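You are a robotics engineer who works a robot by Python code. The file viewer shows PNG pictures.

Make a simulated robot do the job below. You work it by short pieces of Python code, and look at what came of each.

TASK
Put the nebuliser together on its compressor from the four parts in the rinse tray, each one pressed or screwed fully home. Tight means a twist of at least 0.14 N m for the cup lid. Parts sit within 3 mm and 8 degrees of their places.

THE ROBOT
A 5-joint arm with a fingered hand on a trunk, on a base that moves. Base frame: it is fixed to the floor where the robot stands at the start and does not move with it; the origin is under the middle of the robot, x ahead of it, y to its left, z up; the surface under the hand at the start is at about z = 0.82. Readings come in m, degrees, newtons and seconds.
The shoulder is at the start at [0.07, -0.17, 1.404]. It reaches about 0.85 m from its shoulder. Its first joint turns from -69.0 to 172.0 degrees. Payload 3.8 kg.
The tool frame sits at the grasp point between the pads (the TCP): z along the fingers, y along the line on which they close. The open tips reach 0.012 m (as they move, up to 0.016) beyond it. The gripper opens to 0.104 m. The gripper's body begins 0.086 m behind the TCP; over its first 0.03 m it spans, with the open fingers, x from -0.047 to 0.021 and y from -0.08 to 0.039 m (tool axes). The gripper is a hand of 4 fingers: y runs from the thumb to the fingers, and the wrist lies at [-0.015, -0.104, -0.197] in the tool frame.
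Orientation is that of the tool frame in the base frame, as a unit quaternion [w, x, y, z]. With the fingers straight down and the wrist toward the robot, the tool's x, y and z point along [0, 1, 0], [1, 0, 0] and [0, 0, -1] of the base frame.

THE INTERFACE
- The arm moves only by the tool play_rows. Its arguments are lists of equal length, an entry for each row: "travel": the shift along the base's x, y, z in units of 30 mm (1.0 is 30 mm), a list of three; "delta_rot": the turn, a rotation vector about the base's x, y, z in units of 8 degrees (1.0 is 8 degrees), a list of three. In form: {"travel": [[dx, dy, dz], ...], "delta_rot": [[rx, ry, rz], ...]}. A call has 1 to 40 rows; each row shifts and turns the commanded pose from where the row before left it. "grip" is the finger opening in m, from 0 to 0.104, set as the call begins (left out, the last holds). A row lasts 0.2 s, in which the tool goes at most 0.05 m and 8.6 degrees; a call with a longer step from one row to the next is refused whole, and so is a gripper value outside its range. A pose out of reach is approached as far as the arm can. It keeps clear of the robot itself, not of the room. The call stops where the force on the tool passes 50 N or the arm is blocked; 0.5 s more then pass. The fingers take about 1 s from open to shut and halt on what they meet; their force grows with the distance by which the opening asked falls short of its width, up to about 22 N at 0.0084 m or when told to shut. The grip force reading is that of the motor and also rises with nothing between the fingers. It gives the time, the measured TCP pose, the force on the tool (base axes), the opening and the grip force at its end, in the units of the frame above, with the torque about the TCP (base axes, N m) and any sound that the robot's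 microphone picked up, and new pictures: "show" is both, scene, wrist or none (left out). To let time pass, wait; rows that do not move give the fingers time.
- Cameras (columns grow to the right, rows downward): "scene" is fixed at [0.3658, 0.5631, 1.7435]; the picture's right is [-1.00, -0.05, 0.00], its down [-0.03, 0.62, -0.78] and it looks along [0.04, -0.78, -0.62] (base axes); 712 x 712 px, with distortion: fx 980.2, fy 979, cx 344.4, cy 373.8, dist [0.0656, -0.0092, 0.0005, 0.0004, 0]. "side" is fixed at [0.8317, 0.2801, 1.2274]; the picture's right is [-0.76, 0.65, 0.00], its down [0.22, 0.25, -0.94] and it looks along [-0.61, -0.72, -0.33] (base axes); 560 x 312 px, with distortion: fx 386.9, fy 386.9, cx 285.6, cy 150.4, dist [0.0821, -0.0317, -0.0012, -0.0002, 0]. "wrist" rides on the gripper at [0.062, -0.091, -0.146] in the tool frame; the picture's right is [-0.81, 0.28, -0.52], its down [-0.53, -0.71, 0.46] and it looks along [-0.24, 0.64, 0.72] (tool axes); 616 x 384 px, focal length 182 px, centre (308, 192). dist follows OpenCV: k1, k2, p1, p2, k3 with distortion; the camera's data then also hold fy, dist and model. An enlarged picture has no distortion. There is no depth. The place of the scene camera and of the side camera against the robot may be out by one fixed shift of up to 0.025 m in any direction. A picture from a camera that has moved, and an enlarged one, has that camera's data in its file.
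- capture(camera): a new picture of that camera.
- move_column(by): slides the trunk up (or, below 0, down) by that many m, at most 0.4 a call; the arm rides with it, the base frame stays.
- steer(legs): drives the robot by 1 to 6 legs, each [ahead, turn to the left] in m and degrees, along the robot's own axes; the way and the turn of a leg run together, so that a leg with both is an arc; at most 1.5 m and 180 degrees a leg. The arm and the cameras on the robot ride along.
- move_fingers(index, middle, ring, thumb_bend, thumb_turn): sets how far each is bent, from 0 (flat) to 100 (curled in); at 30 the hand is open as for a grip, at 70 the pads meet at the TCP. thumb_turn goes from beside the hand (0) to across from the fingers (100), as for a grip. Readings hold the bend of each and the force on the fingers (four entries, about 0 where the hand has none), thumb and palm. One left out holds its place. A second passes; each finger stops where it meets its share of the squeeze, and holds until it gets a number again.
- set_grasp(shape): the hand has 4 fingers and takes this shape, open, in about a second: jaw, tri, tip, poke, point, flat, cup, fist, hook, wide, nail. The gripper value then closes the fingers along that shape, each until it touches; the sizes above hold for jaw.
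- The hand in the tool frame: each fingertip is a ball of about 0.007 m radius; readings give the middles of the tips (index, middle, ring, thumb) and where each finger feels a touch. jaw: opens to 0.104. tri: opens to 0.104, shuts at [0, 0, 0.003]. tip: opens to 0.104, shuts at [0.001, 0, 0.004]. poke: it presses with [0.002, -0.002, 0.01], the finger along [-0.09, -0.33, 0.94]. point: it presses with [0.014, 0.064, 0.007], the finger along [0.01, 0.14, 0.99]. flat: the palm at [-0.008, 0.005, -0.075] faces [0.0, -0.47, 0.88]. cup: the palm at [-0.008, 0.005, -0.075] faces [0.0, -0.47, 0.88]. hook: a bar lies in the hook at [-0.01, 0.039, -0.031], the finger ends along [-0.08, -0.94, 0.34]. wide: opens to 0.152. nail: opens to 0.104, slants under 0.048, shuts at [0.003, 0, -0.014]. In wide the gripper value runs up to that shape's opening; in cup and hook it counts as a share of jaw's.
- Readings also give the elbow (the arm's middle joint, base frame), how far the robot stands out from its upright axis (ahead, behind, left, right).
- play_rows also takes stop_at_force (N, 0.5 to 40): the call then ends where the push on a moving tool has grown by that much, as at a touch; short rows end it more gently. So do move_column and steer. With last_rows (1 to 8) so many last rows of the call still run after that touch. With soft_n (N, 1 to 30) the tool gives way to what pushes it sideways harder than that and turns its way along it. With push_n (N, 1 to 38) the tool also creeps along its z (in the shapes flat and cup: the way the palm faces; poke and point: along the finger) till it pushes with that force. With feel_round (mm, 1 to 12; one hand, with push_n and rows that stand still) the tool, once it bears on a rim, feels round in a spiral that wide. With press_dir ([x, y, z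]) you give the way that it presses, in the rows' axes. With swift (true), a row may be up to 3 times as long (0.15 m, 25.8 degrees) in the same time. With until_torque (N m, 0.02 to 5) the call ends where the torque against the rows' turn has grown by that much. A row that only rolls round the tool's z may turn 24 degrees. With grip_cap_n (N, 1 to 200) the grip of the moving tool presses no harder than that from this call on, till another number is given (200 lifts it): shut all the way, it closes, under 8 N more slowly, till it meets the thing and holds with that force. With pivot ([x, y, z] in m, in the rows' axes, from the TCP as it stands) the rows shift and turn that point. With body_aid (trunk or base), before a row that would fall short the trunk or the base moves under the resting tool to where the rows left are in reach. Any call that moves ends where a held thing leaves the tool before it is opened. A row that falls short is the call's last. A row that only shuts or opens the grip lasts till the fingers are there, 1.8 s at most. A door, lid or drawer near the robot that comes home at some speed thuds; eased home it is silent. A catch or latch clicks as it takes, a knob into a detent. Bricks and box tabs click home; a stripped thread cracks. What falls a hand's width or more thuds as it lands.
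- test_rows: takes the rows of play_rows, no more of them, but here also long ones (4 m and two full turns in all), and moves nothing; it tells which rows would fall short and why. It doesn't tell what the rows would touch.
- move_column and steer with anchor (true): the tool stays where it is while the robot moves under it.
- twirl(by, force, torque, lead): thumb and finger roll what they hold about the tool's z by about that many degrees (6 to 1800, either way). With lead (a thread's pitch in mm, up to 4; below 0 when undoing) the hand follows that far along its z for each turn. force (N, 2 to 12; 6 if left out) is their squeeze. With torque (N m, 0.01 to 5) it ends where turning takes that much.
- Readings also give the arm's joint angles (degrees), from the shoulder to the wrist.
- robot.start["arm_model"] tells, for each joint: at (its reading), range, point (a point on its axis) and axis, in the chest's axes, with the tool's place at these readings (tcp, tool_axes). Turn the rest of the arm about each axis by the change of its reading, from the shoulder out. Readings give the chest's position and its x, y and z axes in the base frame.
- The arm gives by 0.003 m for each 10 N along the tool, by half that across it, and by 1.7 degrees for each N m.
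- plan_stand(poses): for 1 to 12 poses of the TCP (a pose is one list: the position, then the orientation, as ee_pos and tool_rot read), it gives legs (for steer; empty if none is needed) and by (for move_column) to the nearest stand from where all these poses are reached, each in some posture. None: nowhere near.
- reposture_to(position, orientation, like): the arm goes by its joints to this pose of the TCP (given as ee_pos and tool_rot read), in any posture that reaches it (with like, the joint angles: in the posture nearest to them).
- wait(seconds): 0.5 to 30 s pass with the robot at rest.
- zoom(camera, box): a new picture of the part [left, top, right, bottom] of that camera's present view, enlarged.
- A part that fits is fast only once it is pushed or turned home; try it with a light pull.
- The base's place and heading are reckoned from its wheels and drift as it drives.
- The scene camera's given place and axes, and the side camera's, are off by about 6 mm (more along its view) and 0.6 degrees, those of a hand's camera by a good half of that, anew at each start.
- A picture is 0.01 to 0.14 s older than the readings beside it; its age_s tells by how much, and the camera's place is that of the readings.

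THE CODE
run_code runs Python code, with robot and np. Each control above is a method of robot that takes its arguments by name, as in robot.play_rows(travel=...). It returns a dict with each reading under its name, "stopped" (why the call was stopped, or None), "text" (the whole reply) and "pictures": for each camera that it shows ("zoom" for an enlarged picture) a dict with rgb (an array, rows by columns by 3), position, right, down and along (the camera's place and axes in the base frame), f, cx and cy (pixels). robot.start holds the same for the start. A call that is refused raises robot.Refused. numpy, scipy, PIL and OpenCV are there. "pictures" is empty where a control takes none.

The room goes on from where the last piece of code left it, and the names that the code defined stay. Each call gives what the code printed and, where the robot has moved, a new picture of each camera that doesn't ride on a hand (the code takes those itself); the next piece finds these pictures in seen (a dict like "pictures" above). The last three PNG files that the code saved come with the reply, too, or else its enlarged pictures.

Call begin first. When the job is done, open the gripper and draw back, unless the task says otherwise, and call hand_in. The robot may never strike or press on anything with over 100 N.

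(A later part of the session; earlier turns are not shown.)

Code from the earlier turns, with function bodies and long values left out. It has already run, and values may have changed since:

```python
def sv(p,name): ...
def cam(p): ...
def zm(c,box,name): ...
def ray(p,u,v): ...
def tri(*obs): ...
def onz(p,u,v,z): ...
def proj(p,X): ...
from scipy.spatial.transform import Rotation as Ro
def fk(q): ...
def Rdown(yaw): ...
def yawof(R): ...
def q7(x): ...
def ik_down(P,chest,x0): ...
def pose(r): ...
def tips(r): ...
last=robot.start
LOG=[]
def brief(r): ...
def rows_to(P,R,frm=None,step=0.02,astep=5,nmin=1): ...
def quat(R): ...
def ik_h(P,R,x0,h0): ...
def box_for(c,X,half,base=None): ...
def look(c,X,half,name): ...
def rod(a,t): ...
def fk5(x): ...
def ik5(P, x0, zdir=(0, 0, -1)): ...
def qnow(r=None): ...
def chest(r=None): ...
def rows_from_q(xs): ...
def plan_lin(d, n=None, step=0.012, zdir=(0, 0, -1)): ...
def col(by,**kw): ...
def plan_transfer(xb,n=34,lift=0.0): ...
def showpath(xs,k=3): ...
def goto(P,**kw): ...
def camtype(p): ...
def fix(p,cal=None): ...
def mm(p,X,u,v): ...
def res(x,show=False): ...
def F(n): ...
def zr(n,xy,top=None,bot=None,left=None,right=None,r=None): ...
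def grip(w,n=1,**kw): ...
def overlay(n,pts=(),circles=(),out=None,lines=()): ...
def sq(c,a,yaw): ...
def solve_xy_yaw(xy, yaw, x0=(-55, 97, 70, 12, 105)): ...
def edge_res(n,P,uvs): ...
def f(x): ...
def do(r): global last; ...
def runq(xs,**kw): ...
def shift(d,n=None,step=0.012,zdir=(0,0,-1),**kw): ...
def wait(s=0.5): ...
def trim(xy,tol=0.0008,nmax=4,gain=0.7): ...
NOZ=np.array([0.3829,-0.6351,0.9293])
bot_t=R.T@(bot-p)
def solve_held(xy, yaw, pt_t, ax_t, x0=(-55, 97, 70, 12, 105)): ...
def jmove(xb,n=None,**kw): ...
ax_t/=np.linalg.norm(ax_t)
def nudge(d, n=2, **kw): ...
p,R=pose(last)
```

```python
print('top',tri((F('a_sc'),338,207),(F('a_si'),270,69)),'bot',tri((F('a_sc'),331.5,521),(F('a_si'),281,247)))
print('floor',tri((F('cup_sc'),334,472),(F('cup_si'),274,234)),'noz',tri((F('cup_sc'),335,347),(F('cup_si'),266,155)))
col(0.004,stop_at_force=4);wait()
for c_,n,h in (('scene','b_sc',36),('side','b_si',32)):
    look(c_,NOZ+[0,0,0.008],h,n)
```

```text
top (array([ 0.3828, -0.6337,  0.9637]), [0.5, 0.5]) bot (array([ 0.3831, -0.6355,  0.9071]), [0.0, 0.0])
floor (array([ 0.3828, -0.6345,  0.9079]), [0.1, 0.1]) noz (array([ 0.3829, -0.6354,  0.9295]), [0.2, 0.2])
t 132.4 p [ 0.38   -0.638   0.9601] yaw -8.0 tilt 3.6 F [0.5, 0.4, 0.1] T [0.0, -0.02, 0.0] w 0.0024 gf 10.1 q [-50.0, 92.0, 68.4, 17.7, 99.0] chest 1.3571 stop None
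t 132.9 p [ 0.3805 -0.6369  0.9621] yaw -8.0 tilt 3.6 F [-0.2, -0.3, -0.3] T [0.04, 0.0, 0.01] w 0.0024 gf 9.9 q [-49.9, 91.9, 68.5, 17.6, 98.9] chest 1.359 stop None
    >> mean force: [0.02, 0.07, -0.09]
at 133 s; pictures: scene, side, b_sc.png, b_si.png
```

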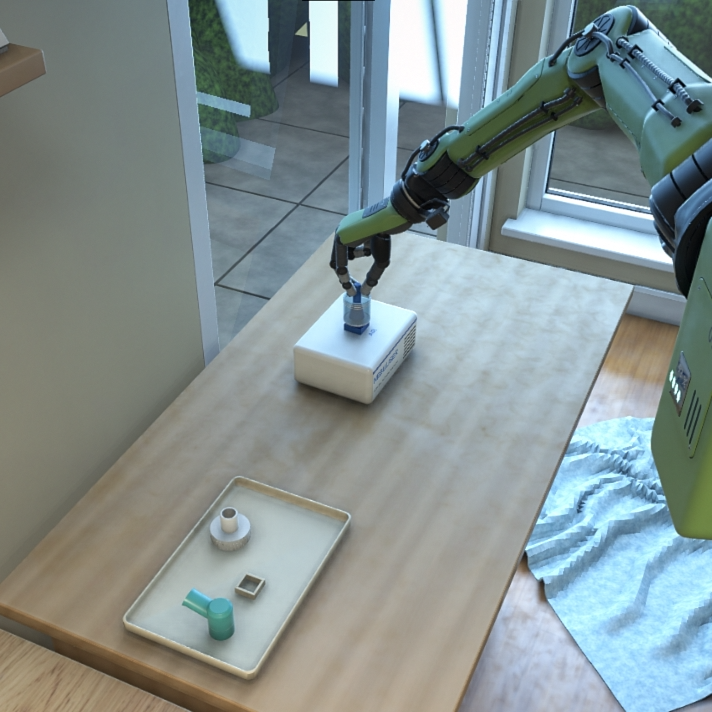

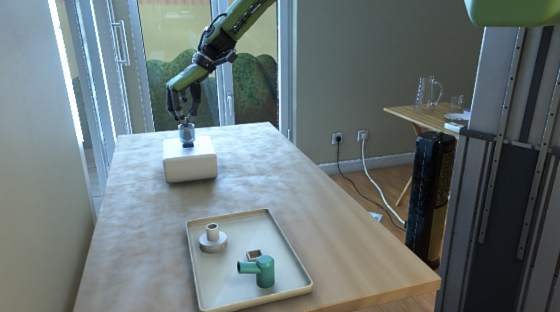

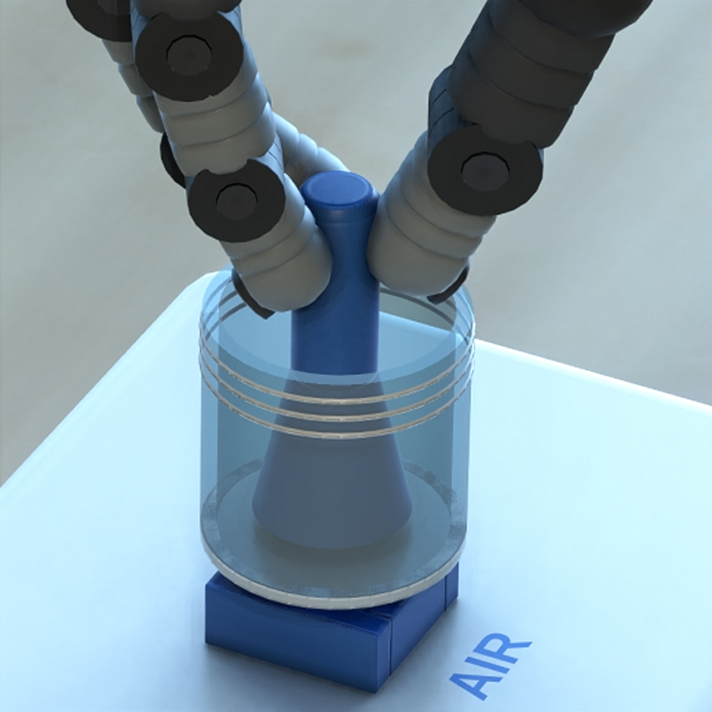

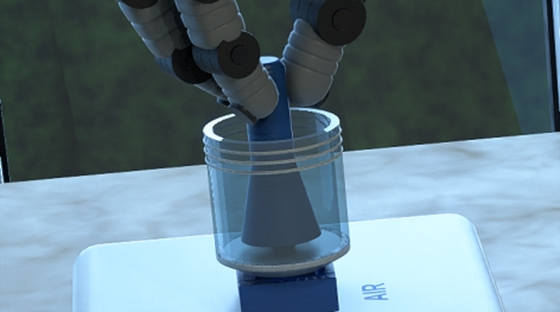

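```python
col(-0.002)
grip(0.016,n=3);grip(0.03)
col(0.05)
for c_,n,h in (('wrist','b_w',52),('scene','b_sc',36),('side','b_si',32)):
    look(c_,NOZ+[0,0,0.008],h,n)
```

```text
t 133.5 p [ 0.3801 -0.6357  0.96  ] yaw -8.0 tilt 3.8 F [0.4, -0.3, -0.5] T [-0.03, 0.0, -0.01] w 0.0024 gf 10.3 q [-49.9, 91.9, 68.5, 17.4, 98.9] chest 1.3572 stop None
t 135.0 p [ 0.3801 -0.6357  0.9601] yaw -8.2 tilt 3.8 F [1.1, -0.3, 0.8] T [0.04, -0.01, 0.01] w 0.0164 gf 0.0 q [-49.9, 91.9, 68.6, 17.4, 98.9] chest 1.3573 stop None
    >> mean force: [-0.18, -0.1, -0.18]
   tips [[0.0088, 0.0148, 0.0045], [-0.009, 0.0157, 0.0043], [-0.0259, -0.0064, -0.0558], [-0.0002, -0.0153, 0.0026]] ff [0.0, 0.1, 0.0, 0.0, 0.0, 0.0] bend [64.0, 63.0, 95.0, 64.0, 100.0]
t 135.8 p [ 0.3801 -0.6357  0.9601] yaw -8.2 tilt 3.6 F [-0.2, 0.4, -0.5] T [0.0, 0.0, 0.03] w 0.0286 gf 0.0 q [-49.9, 91.9, 68.6, 17.4, 98.9] chest 1.3573 stop None
    >> mean force: [0.04, -0.04, -0.05]
   tips [[0.0088, 0.0216, 0.0034], [-0.0088, 0.0221, 0.0039], [-0.0259, -0.0064, -0.0558], [-0.0002, -0.0231, 0.0034]] ff [0.0, 0.0, 0.0, 0.1, 0.0, 0.0] bend [59.0, 59.0, 95.0, 59.0, 100.0]
t 137.0 p [ 0.3812 -0.6361  1.0087] yaw -8.0 tilt 3.7 F [-0.1, -0.1, 0.5] T [-0.05, 0.03, 0.02] w 0.0286 gf 0.1 q [-49.9, 91.8, 68.6, 17.5, 98.9] chest 1.4065 stop None
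at 137 s; pictures: scene, side, b_w.png, b_sc.png, b_si.png
```

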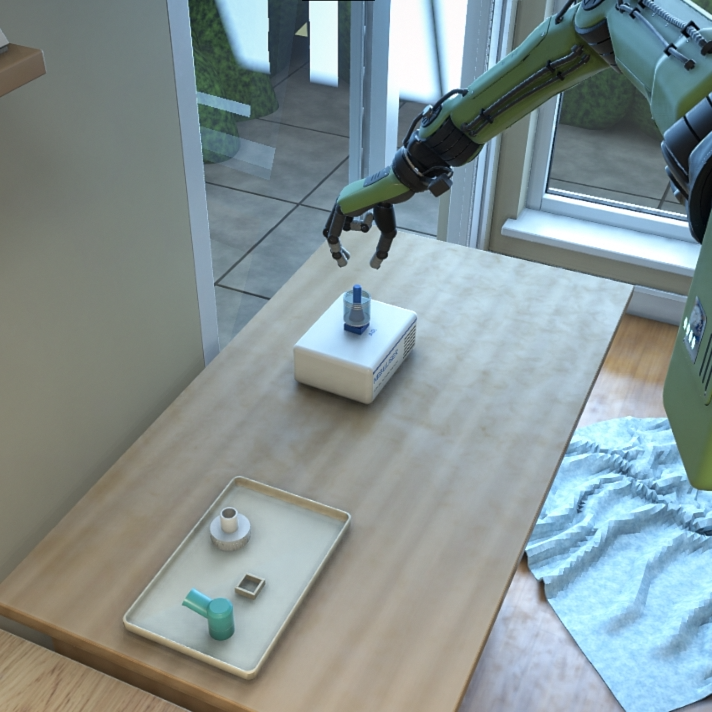

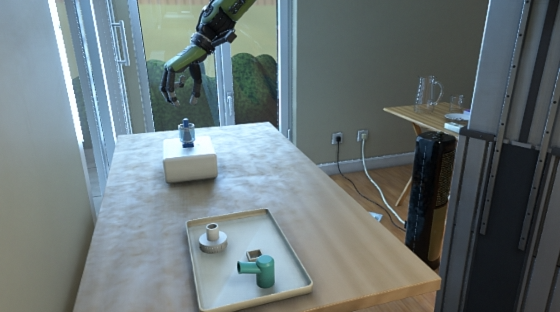

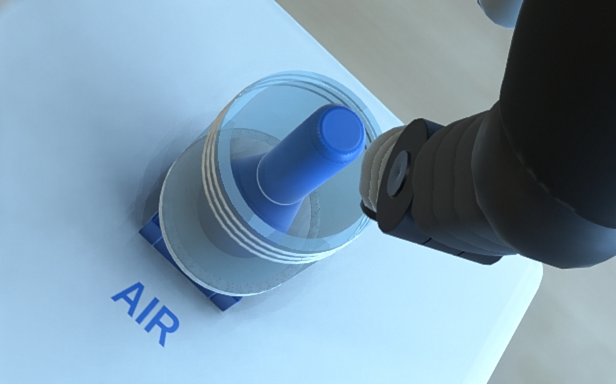

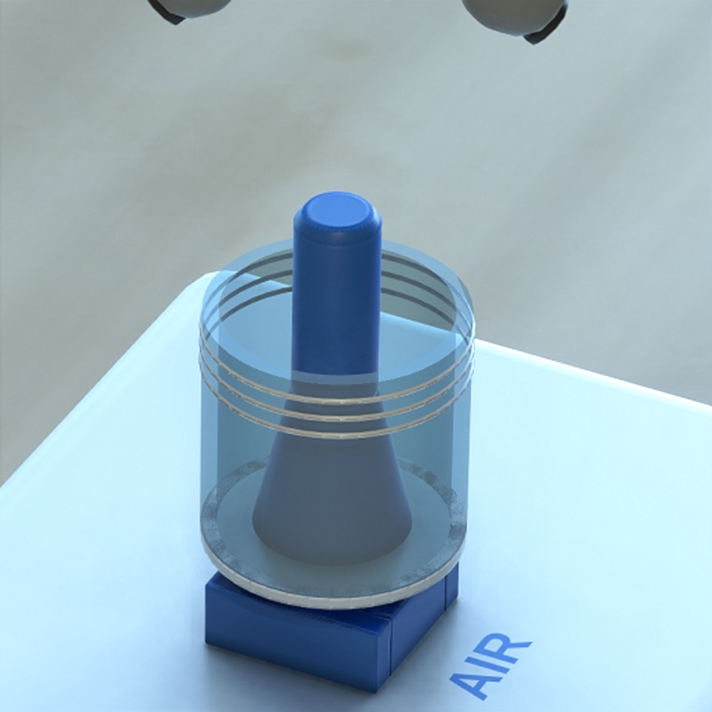

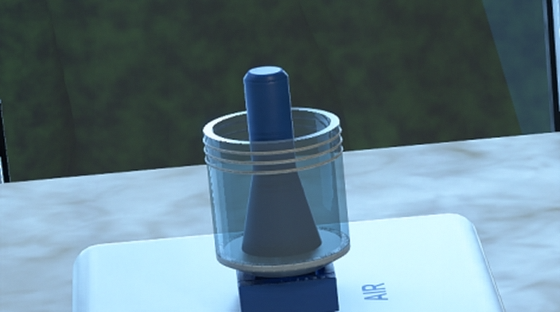

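```python
BT,e=tri((F('b_sc'),337,210),(F('b_si'),265,71));print(BT,e)
do(robot.set_grasp(shape='poke'));print(last['fingertips'])
tip_t=np.array(last['fingertips'][0])
xb,pb=solve_held(BT,-8,tip_t,np.array([0,0,1.]))
jmove(xb)
col(BT[2]+0.007+0.006-tips(last)[0][2])
print(tips(last))
for c_,n,h in (('wrist','a_w',52),('scene','a_sc',36),('side','a_si',32)):
    look(c_,BT,h,n);overlay(n,[tips(last)[0],BT+[0,0,0.013]])
```

```text
[ 0.3832 -0.6356  0.9624] [0.0, 0.0]
t 138.6 p [ 0.3812 -0.636   1.0091] yaw -8.0 tilt 3.7 F [-0.9, 0.7, 0.7] T [0.03, -0.01, 0.0] w 0.0 gf 0.1 q [-49.9, 91.9, 68.6, 17.5, 98.9] chest 1.4065 stop None
[[0.0009, 0.0059, 0.005], [-0.0084, -0.0033, -0.0431], [-0.0251, -0.0074, -0.0506], [0.0112, -0.0013, -0.0378]]
t 139.5 p [ 0.3769 -0.6376  1.0057] yaw -7.9 tilt 0.0 F [0.2, 0.0, 0.7] T [0.0, 0.02, 0.0] w 0.0 gf 0.0 q [-53.7, 95.2, 68.9, 16.3, 101.5] chest 1.4064 stop None
t 140.6 p [ 0.3784 -0.6374  0.979 ] yaw -7.9 tilt 0.0 F [-1.3, -0.1, 0.0] T [-0.01, 0.0, 0.0] w 0.0 gf 0.1 q [-53.7, 95.2, 69.0, 16.2, 101.5] chest 1.3802 stop None
[[ 0.3795 -0.6354  0.9755]
 [ 0.3726 -0.6456  1.0258]
 [ 0.3683 -0.6616  1.0352]
 [ 0.3757 -0.6315  1.0192]]
at 141 s; pictures: scene, side, a_w.png, a_sc.png, a_si.png
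```

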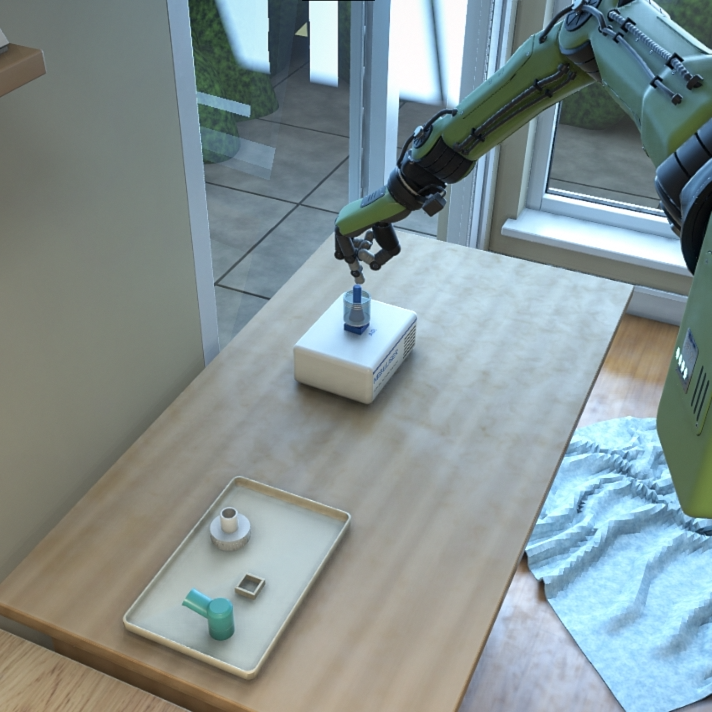

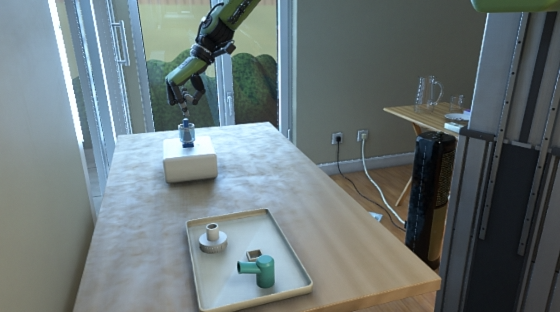

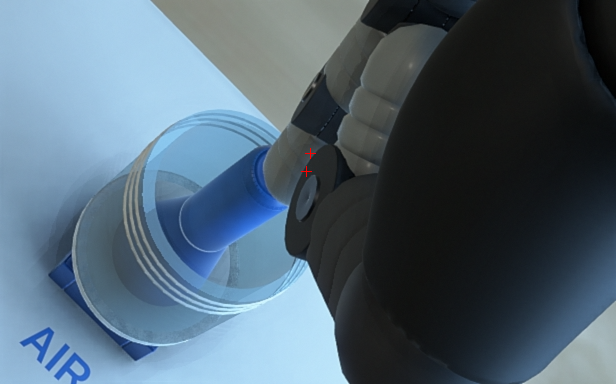

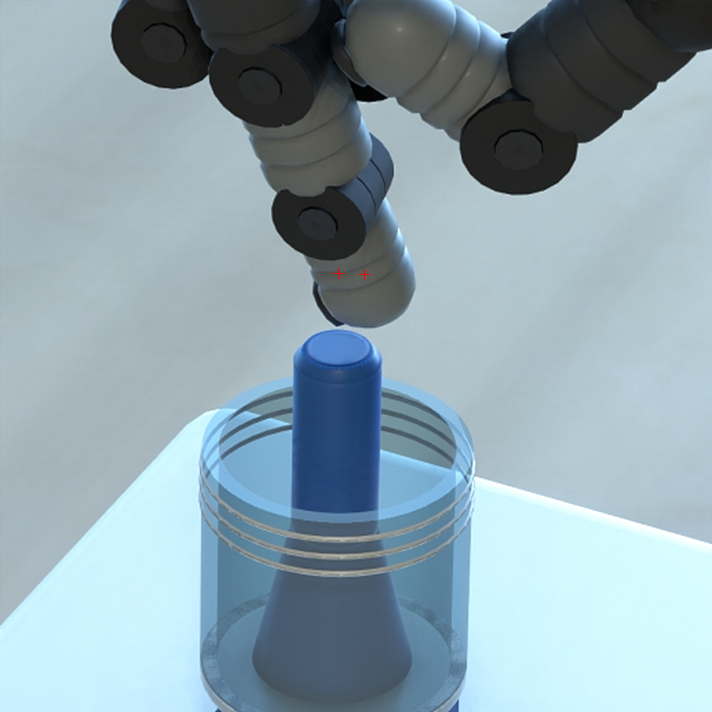

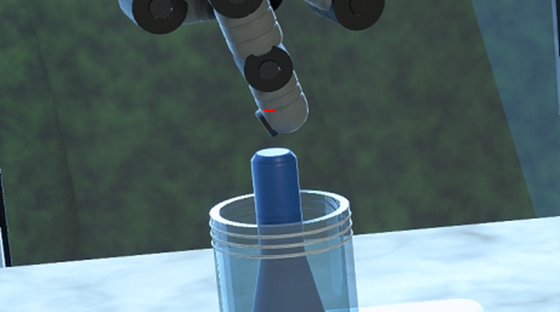

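```python
nudge([0.004,-0.0002],n=3)
col(-0.012,stop_at_force=3)
for c_,n,h in (('scene','a_sc',36),('side','a_si',32)):
    look(c_,BT-[0,0,0.015],h,n)
print(last['fingertips'][0],last['finger forces'],[l for l in last['text'].split('\n') if l.startswith('touch')])
```

```text
dz 0.0033
t 141.4 p [ 0.3807 -0.6367  0.9808] yaw -7.9 tilt 0.1 F [0.6, 0.6, -0.3] T [0.0, -0.01, 0.0] w 0.0 gf 0.1 q [-53.8, 95.9, 68.7, 16.6, 102.2] chest 1.3784 stop None
t 142.7 p [ 0.3818 -0.6354  0.9749] yaw -7.9 tilt 0.2 F [0.7, -0.6, 0.6] T [0.0, -0.03, 0.0] w 0.0 gf 0.1 q [-53.7, 95.9, 68.8, 16.6, 102.2] chest 1.3719 stop the force on the tool changed by as much as was asked; the commanded pose is now the measured one
[0.0021, 0.0008, 0.0035] [1.9, 0.0, 0.0, 0.0, 0.1, 0.0] ['touch: [[0.0038, 0.0033, 0.0105], -, -, -]']
at 143 s; pictures: scene, side, a_sc.png, a_si.png
```

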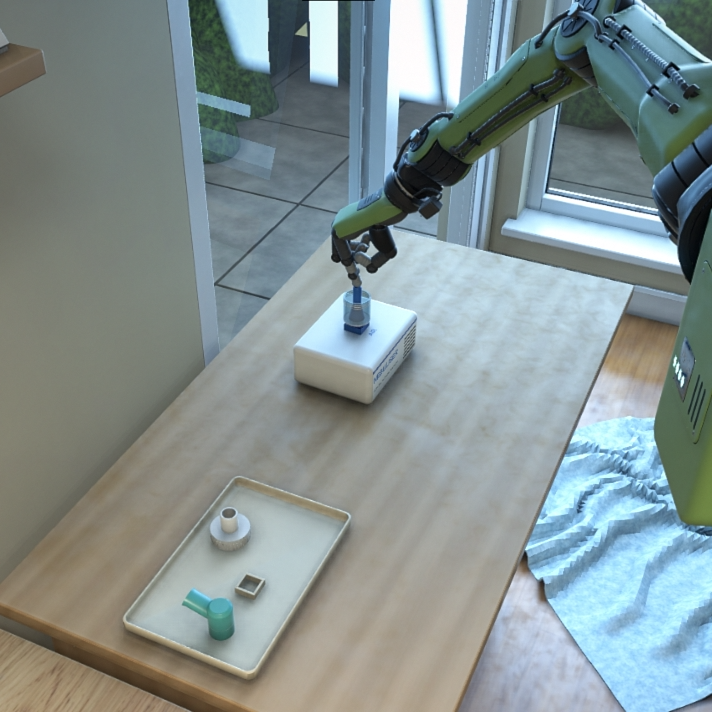

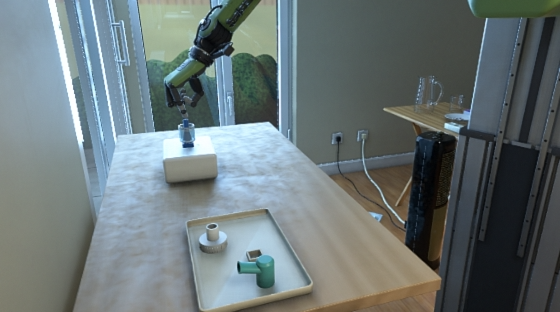

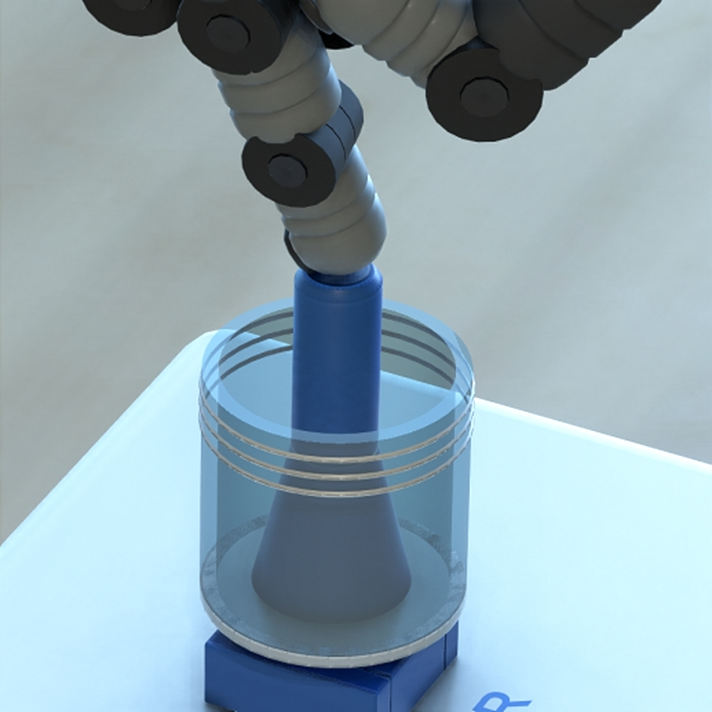

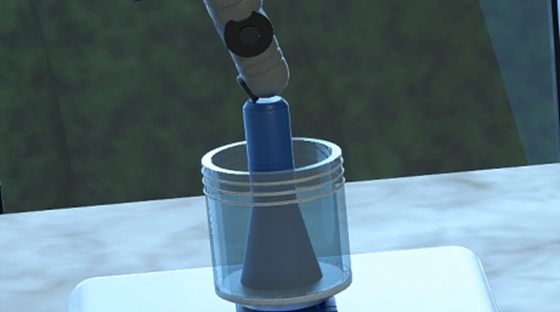

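```python
nudge([-0.001,0.0],n=1)
for k in range(5):
    col(-0.002,stop_at_force=8);wait()
    print('     tip',last['fingertips'][0],last['finger forces'][0],[l for l in last['text'].split('\n') if l.startswith('touch')])
    if last['mean force'][2]>11 or any('heard' in r['text'] for r in LOG[-2:]): break
for c_,n,h in (('scene','a_sc',36),('side','a_si',32)):
    look(c_,BT-[0,0,0.015],h,n)
```

```text
dz -0.0008
t 143.1 p [ 0.3802 -0.6361  0.9745] yaw -7.9 tilt 0.0 F [1.0, 0.6, 4.1] T [0.02, -0.01, -0.02] w 0.0 gf 0.1 q [-53.7, 95.8, 68.7, 16.6, 102.1] chest 1.3719 stop None
t 143.8 p [ 0.3806 -0.6359  0.9742] yaw -7.9 tilt 0.2 F [2.2, 0.5, 7.2] T [0.06, -0.05, -0.03] w 0.0 gf 0.0 q [-53.6, 95.8, 68.6, 16.6, 102.1] chest 1.3693 stop None
t 144.3 p [ 0.3807 -0.636   0.9742] yaw -7.9 tilt 0.2 F [1.1, 0.5, 7.9] T [0.03, -0.06, 0.01] w 0.0 gf 0.0 q [-53.6, 95.8, 68.6, 16.6, 102.1] chest 1.3694 stop None
    >> mean force: [1.48, 0.81, 7.95]
     tip [0.0025, -0.0003, 0.0031] 7.8 ['touch: [[0.0051, 0.0034, 0.0111], -, -, -]']
t 144.9 p [ 0.3821 -0.6361  0.9747] yaw -7.9 tilt 0.2 F [2.0, -0.4, 8.8] T [0.03, -0.04, -0.02] w 0.0 gf 0.1 q [-53.6, 95.9, 68.5, 16.7, 102.3] chest 1.3678 stop None
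t 145.4 p [ 0.3821 -0.6365  0.9746] yaw -7.9 tilt 0.2 F [0.8, -1.0, 10.7] T [0.02, -0.04, -0.05] w 0.0 gf 0.1 q [-53.6, 95.9, 68.5, 16.7, 102.3] chest 1.3679 stop None
    >> mean force: [1.54, 0.04, 10.21]
     tip [0.0031, -0.0011, 0.0025] 10.4 ['touch: [[0.0046, 0.0033, 0.0101], -, -, -]']
t 146.0 p [ 0.384  -0.6361  0.9732] yaw -7.9 tilt 0.3 F [0.8, -1.1, 13.2] T [0.04, -0.06, -0.04] w 0.0 gf 0.1 q [-53.5, 96.0, 68.3, 16.8, 102.4] chest 1.3652 stop None
t 146.5 p [ 0.3842 -0.636   0.9737] yaw -7.9 tilt 0.3 F [1.1, -0.2, 15.9] T [0.06, -0.04, -0.03] w 0.0 gf 0.1 q [-53.5, 96.1, 68.3, 16.9, 102.4] chest 1.3654 stop None
    >> mean force: [1.39, 0.03, 15.02]
     tip [0.0022, -0.0009, 0.0025] 15.3 ['touch: [[0.0045, 0.0024, 0.0096], -, -, -]']
at 147 s; pictures: scene, side, a_sc.png, a_si.png
```

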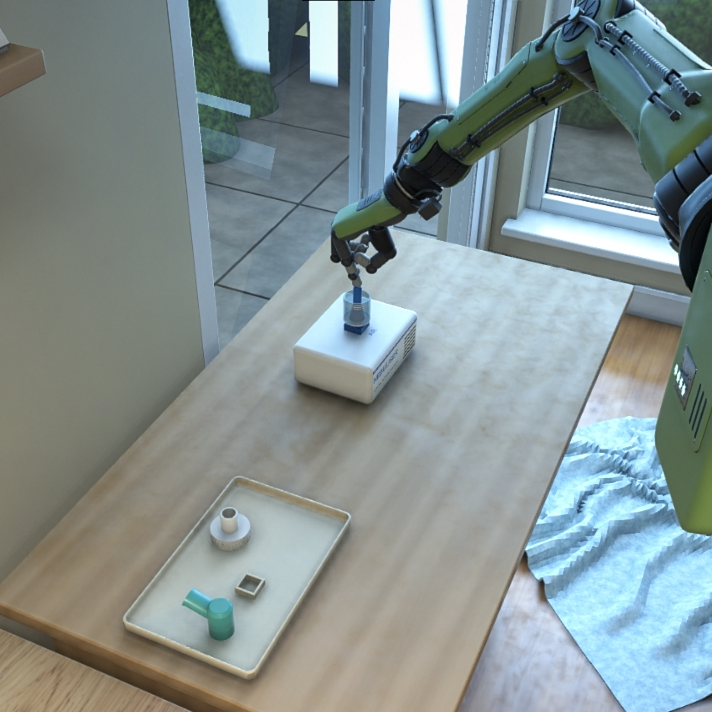

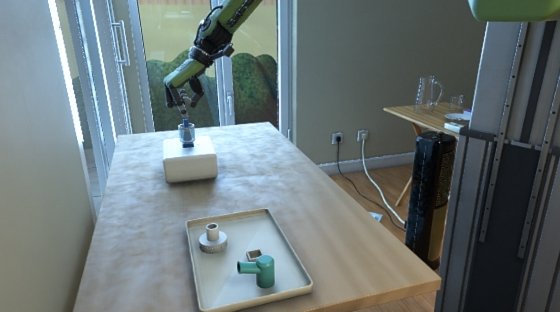

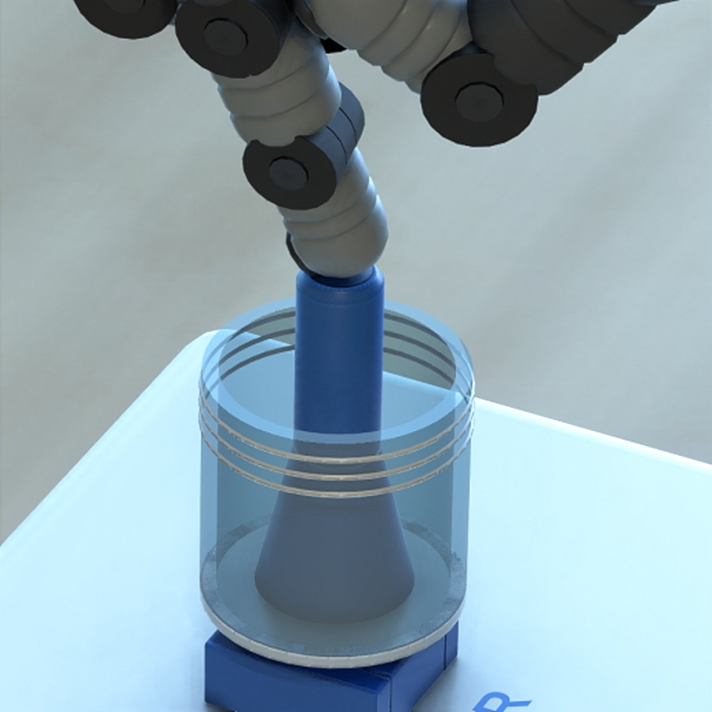

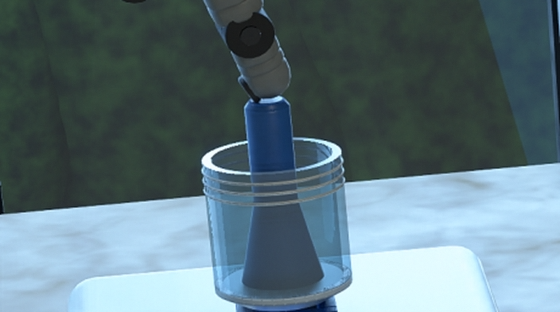

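```python
col(0.045)
for c_,n,h in (('scene','b2_sc',36),('side','b2_si',32)):
    look(c_,NOZ+[0,0,0.008],h,n)
do(robot.set_grasp(shape='tri'));grip(0.03,grip_cap_n=200)
xb,pb=solve_held(NOZ,-8,np.array([0,0.0005,0]),np.array([0,0,1.]))
jmove(xb)
col(0.962-pose(last)[0][2],stop_at_force=3)
look('scene',NOZ+[0,0,0.02],36,'a_sc');
```

```text
t 147.7 p [ 0.3806 -0.6376  1.0106] yaw -7.9 tilt 0.1 F [-0.2, 0.4, 0.1] T [0.05, 0.01, -0.02] w 0.0 gf 0.1 q [-53.8, 95.6, 68.9, 16.3, 102.0] chest 1.4098 stop None
t 148.6 p [ 0.3784 -0.6362  1.0122] yaw -7.9 tilt 0.2 F [0.3, -0.5, -0.6] T [0.01, -0.04, 0.02] w 0.093 gf 0.1 q [-53.8, 95.6, 68.9, 16.3, 102.0] chest 1.4111 stop None
t 150.6 p [ 0.3784 -0.6363  1.0121] yaw -7.9 tilt 0.2 F [-0.1, 0.2, 0.4] T [0.01, 0.02, 0.01] w 0.0303 gf 0.1 q [-53.8, 95.6, 68.9, 16.3, 102.0] chest 1.4111 stop None
    >> mean force: [0.07, -0.13, 0.07]
   tips [[0.009, 0.0216, 0.0047], [-0.0087, 0.0221, 0.0025], [-0.0248, -0.0074, -0.0548], [0.0003, -0.0212, 0.0021]] ff [0.0, 0.0, 0.1, 0.0, 0.1, 0.1] bend [59.0, 59.0, 95.0, 58.0, 100.0]
t 151.4 p [ 0.3824 -0.6362  1.0139] yaw -7.9 tilt 0.2 F [-0.8, -0.3, 0.4] T [0.05, -0.01, 0.02] w 0.0296 gf 0.1 q [-53.8, 96.0, 69.0, 16.3, 102.4] chest 1.4111 stop None
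t 155.1 p [ 0.3832 -0.6353  0.9629] yaw -7.9 tilt 0.2 F [0.1, -0.2, -0.5] T [0.0, 0.04, 0.01] w 0.0296 gf 0.1 q [-53.8, 96.1, 68.9, 16.3, 102.5] chest 1.3581 stop None
at 155 s; pictures: scene, side, b2_sc.png, b2_si.png, a_sc.png
```

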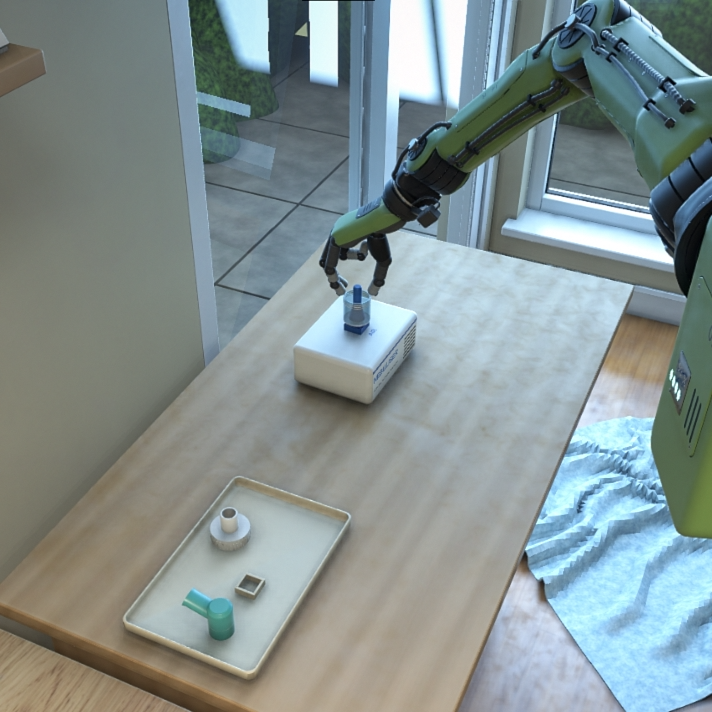

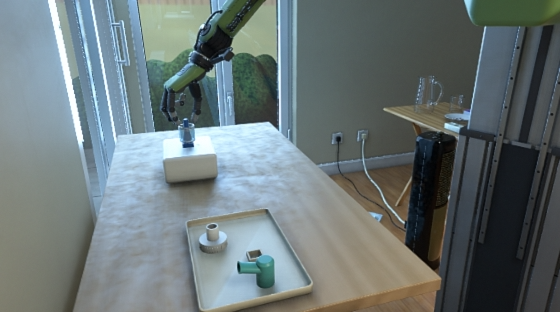

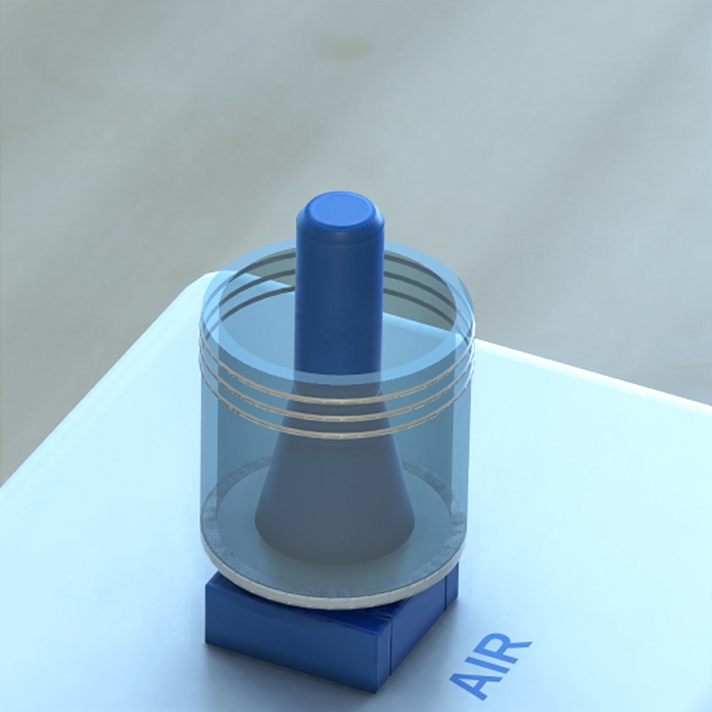

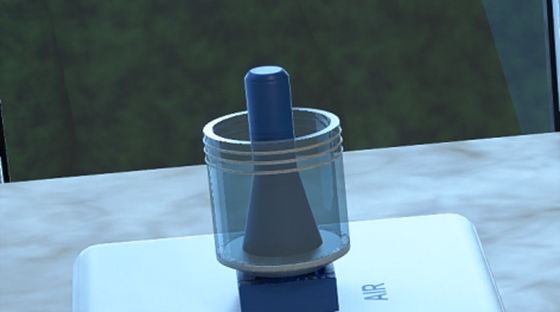

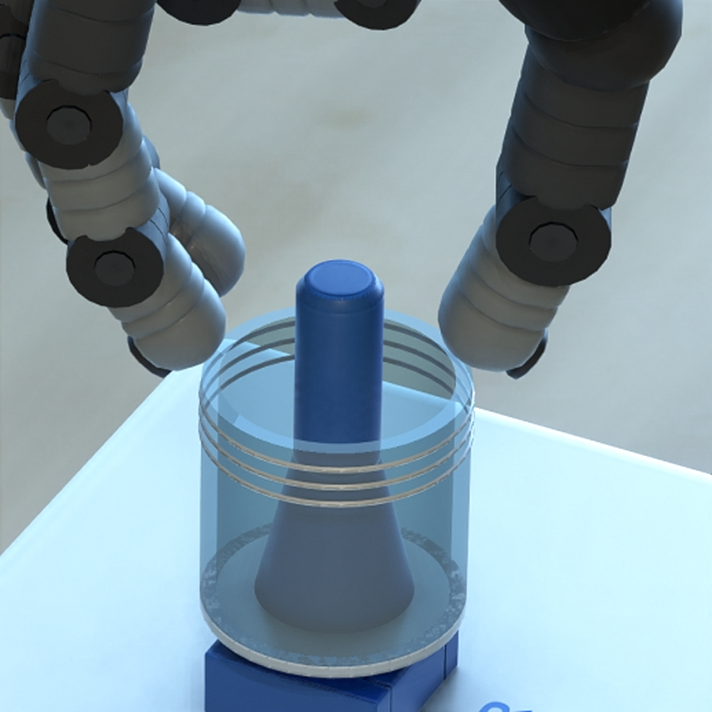

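```python
col(-0.001)
grip(0.018);grip(0.0,n=4,grip_cap_n=4)
look('scene',NOZ+[0,0,0.008],36,'a_sc')
col(0.002);wait()
look('scene',NOZ+[0,0,0.008],36,'b_sc');
```

```text
t 155.6 p [ 0.3816 -0.6348  0.9608] yaw -8.0 tilt 0.0 F [-0.8, 0.1, -1.0] T [-0.01, -0.01, 0.02] w 0.0296 gf 0.0 q [-53.8, 96.1, 69.2, 15.9, 102.4] chest 1.3582 stop None
t 156.7 p [ 0.3814 -0.6349  0.9607] yaw -8.0 tilt 0.0 F [0.3, 0.8, 0.1] T [-0.01, -0.01, 0.01] w 0.0191 gf 0.0 q [-53.8, 96.0, 69.2, 15.9, 102.4] chest 1.3582 stop None
    >> mean force: [-0.31, 0.16, -0.25]
   tips [[0.0087, 0.016, 0.0045], [-0.0093, 0.0162, 0.0045], [-0.0254, -0.0074, -0.0553], [0.0001, -0.0162, 0.0017]] ff [0.0, 0.1, 0.1, 0.0, 0.0, 0.0] bend [63.0, 64.0, 95.0, 63.0, 100.0]
t 158.2 p [ 0.3815 -0.6349  0.9608] yaw -8.0 tilt 0.0 F [-1.8, 0.4, 1.0] T [0.02, 0.01, 0.02] w 0.0058 gf 2.9 q [-53.8, 96.0, 69.2, 15.9, 102.4] chest 1.3582 stop None
    >> mean force: [0.05, 0.12, 0.01]
   tips [[0.0081, 0.0074, 0.0047], [-0.0083, 0.0086, 0.0037], [-0.0245, -0.0074, -0.0598], [0.0, -0.0117, 0.0029]] ff [1.4, 2.3, 0.0, 0.0, 2.9, 0.0] bend [69.0, 69.0, 98.0, 67.0, 100.0]
t 158.9 p [ 0.3832 -0.6356  0.9638] yaw -7.9 tilt 0.2 F [0.2, 0.9, 0.0] T [-0.02, 0.0, 0.01] w 0.0071 gf 3.6 q [-53.8, 96.1, 69.1, 16.1, 102.4] chest 1.3613 stop None
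t 159.4 p [ 0.3832 -0.6356  0.9637] yaw -7.9 tilt 0.2 F [1.3, 0.2, -0.4] T [-0.02, -0.01, -0.01] w 0.0053 gf 3.7 q [-53.8, 96.0, 69.1, 16.1, 102.4] chest 1.3612 stop None
    >> mean force: [0.08, -0.39, -0.19]
at 159 s; pictures: scene, side, a_sc.png, b_sc.png
```

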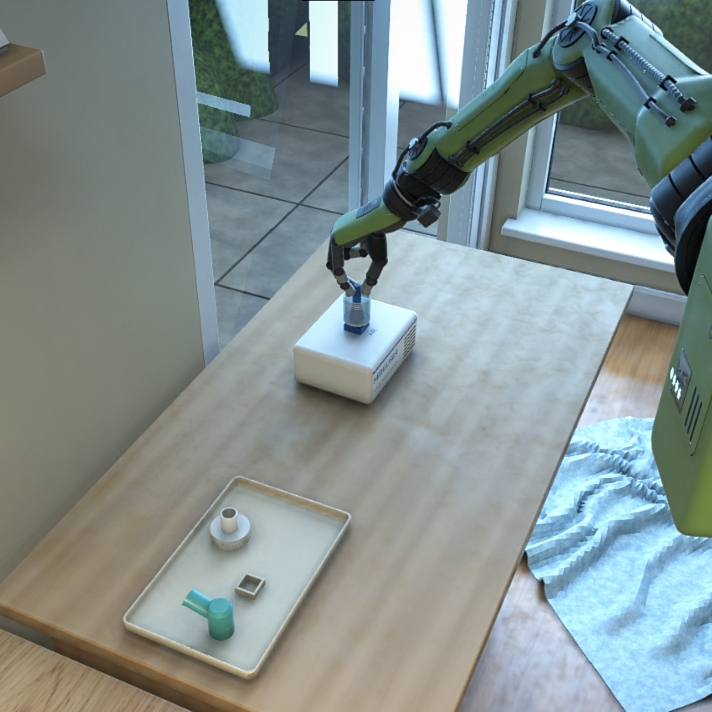

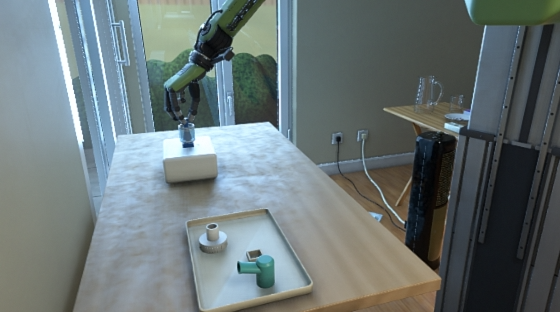

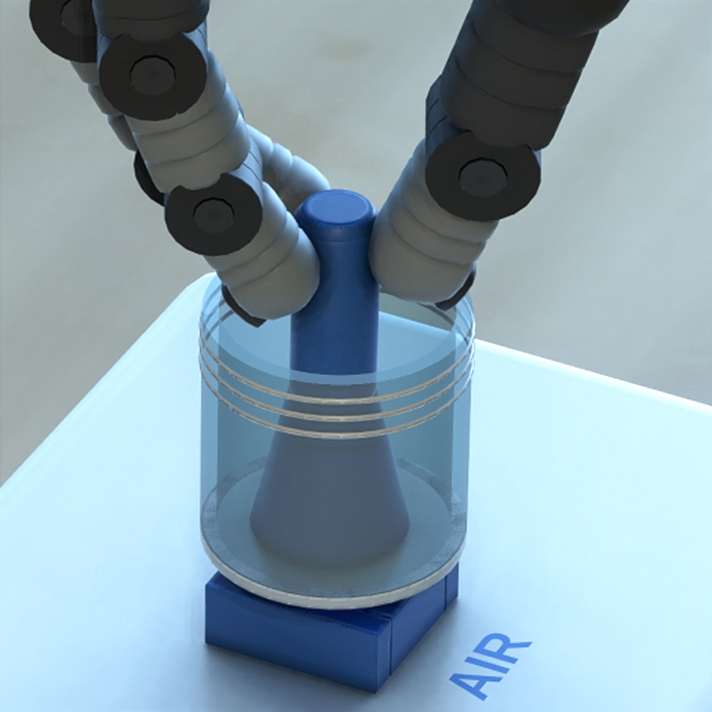

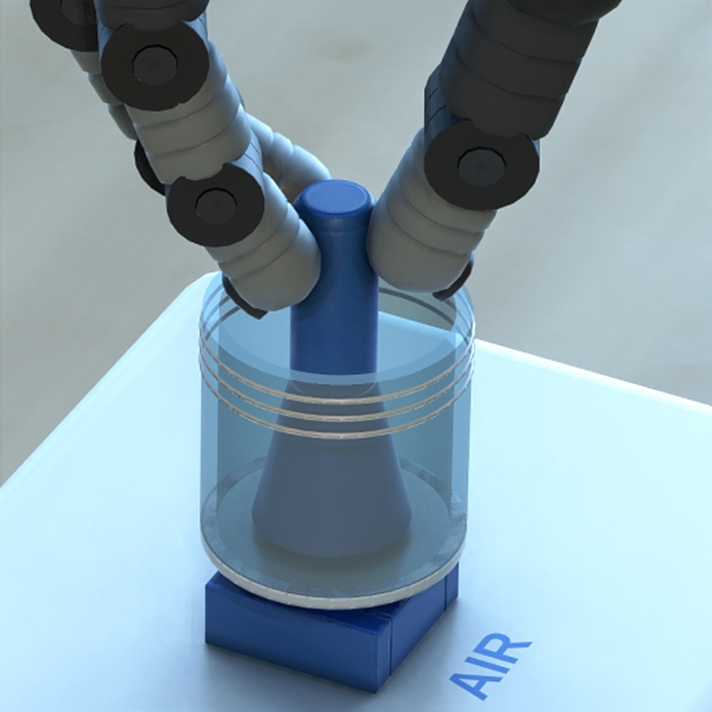

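```python
col(-0.003,stop_at_force=2)
grip(0.016,n=3);grip(0.034,grip_cap_n=200)
col(0.06)
for c_,n,h in (('wrist','b3_w',52),('scene','b3_sc',36),('side','b3_si',32)):
    look(c_,NOZ+[0,0,0.008],h,n)
c=NOZ[:2]
zr('cup_sc',c,bot=(334,485),r=0.0038);zr('cup_si',c,bot=(274,239),r=0.0038)
zr('b2_sc',c,bot=(334,565),r=0.0118);zr('b2_si',c,bot=(283,257),r=0.0118)
```

```text
t 160.4 p [ 0.3829 -0.6359  0.9614] yaw -7.9 tilt 0.2 F [0.3, 0.5, 1.6] T [-0.01, 0.01, -0.01] w 0.0043 gf 4.1 q [-53.8, 96.1, 68.9, 16.3, 102.4] chest 1.3587 stop the force on the tool changed by as much as was asked; the commanded pose is now the measured one
t 161.7 p [ 0.3828 -0.6361  0.9609] yaw -7.9 tilt 0.2 F [1.5, -0.4, -0.7] T [0.0, 0.02, 0.0] w 0.0159 gf 0.1 q [-53.8, 96.0, 69.0, 16.2, 102.4] chest 1.3586 stop None
    >> mean force: [-0.1, -0.01, 0.54]
   tips [[0.0092, 0.0158, 0.004], [-0.0088, 0.0154, 0.0041], [-0.024, -0.0068, -0.056], [0.0001, -0.0158, 0.0035]] ff [0.1, 0.0, 0.0, 0.1, 0.0, 0.0] bend [64.0, 64.0, 95.0, 64.0, 100.0]
t 162.5 p [ 0.3828 -0.6361  0.9609] yaw -7.9 tilt 0.2 F [0.4, -0.8, -0.1] T [0.01, -0.01, 0.0] w 0.0323 gf 0.1 q [-53.8, 96.0, 69.0, 16.2, 102.4] chest 1.3586 stop None
    >> mean force: [-0.18, 0.18, 0.13]
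   tips [[0.0082, 0.0243, 0.004], [-0.0095, 0.0242, 0.0037], [-0.0249, -0.0073, -0.055], [0.0003, -0.025, 0.0027]] ff [0.1, 0.0, 0.1, 0.0, 0.1, 0.0] bend [57.0, 57.0, 95.0, 58.0, 100.0]
t 163.8 p [ 0.3826 -0.6361  1.0204] yaw -7.9 tilt 0.1 F [-0.2, 1.4, 0.5] T [-0.01, 0.01, 0.0] w 0.0326 gf 0.0 q [-53.8, 96.0, 69.0, 16.2, 102.4] chest 1.4173 stop None
cup_sc {'z_near': np.float64(0.9076)}
cup_si {'z_near': np.float64(0.9076)}
b2_sc {'z_near': np.float64(0.9077)}
b2_si {'z_near': np.float64(0.9077)}
at 164 s; pictures: scene, side, b3_w.png, b3_sc.png, b3_si.png
```

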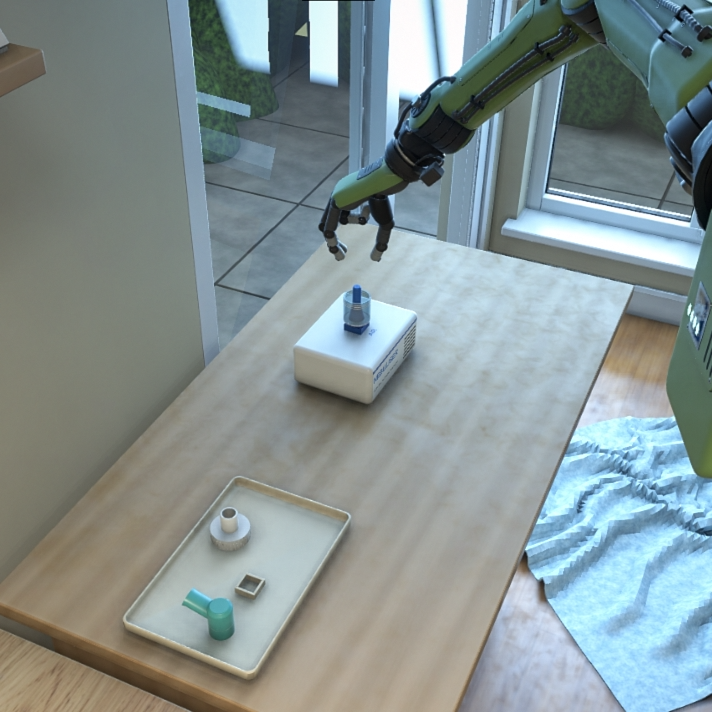

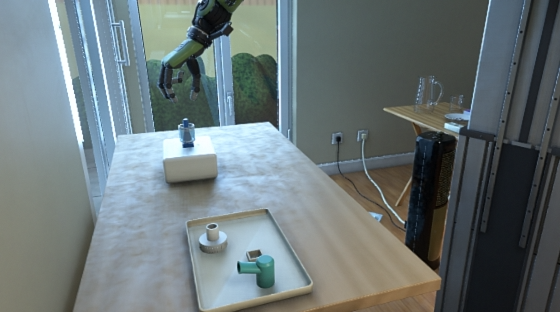

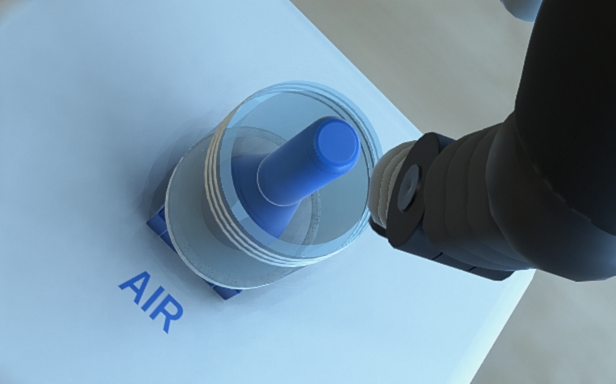

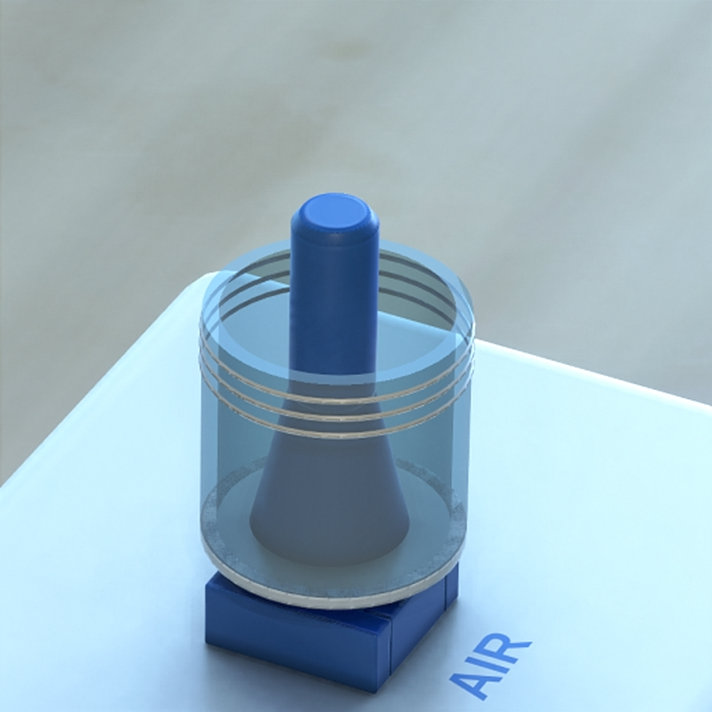

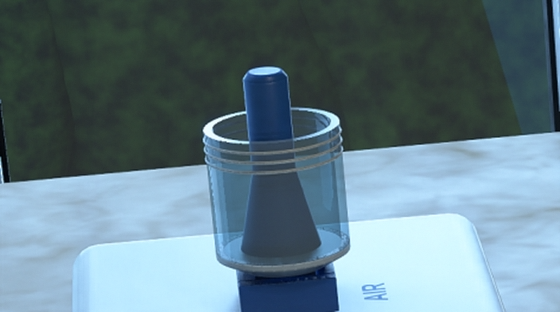

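```python
def transfer(xb,lift=0.0):
    for k in range(3):
        d=np.abs(xb-qnow()).max()
        if d<1.0: return True
        xs=plan_transfer(xb,n=int(np.clip(d/2.6,3,38)),lift=lift if k==0 else 0)
        r=runq(xs)
        if r['stopped']: raise RuntimeError('stopped')
    return np.abs(xb-qnow()).max()<1.5
col(0.05)
LT=np.array([0.5254,-0.2725,0.864])
xb,e,R=ik5(np.r_[LT[:2],1.03]-chest(),[10,15,100,-75,25]);print(xb)
print(transfer(xb))
grip(0.042)
col(0.93-pose(last)[0][2])
for c_,n,h in (('wrist','a_w',52),('scene','a_sc',60),('side','a_si',50)):
    look(c_,LT,h,n);overlay(n,[],[(LT,0.0103),(LT-[0,0,0.0243],0.0245)])
```

```text
t 164.9 p [ 0.3823 -0.6337  1.0719] yaw -7.9 tilt 0.2 F [0.0, -0.4, 0.2] T [-0.01, -0.03, 0.02] w 0.0326 gf 0.1 q [-53.8, 96.0, 69.2, 16.0, 102.3] chest 1.4694 stop None
[  8.6169  14.8049 103.4682 -78.0254  24.8569]
t 172.5 p [ 0.5236 -0.273   1.0296] yaw -22.6 tilt 0.2 F [0.4, 0.2, -0.8] T [0.0, -0.01, -0.01] w 0.0326 gf 0.0 q [8.4, 14.8, 103.5, -77.8, 25.0] chest 1.4694 stop None
True
t 173.0 p [ 0.5245 -0.272   1.0294] yaw -22.6 tilt 0.2 F [-0.8, -0.5, 0.1] T [-0.01, -0.02, 0.02] w 0.0396 gf 0.2 q [8.4, 14.8, 103.5, -77.8, 24.9] chest 1.4694 stop None
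    >> mean force: [0.0, 0.0, -0.23]
   tips [[0.0079, 0.0283, 0.0037], [-0.0092, 0.0282, 0.0041], [-0.0249, -0.0073, -0.055], [0.0004, -0.0295, 0.0028]] ff [0.0, 0.1, 0.0, 0.0, 0.0, 0.0] bend [54.0, 54.0, 95.0, 55.0, 100.0]
t 174.8 p [ 0.5239 -0.2726  0.933 ] yaw -22.6 tilt 0.2 F [-0.5, -0.2, -0.6] T [-0.02, 0.03, -0.02] w 0.0403 gf 0.1 q [8.6, 14.8, 103.7, -78.1, 24.9] chest 1.3696 stop None
at 175 s; pictures: scene, side, a_w.png, a_sc.png, a_si.png
```

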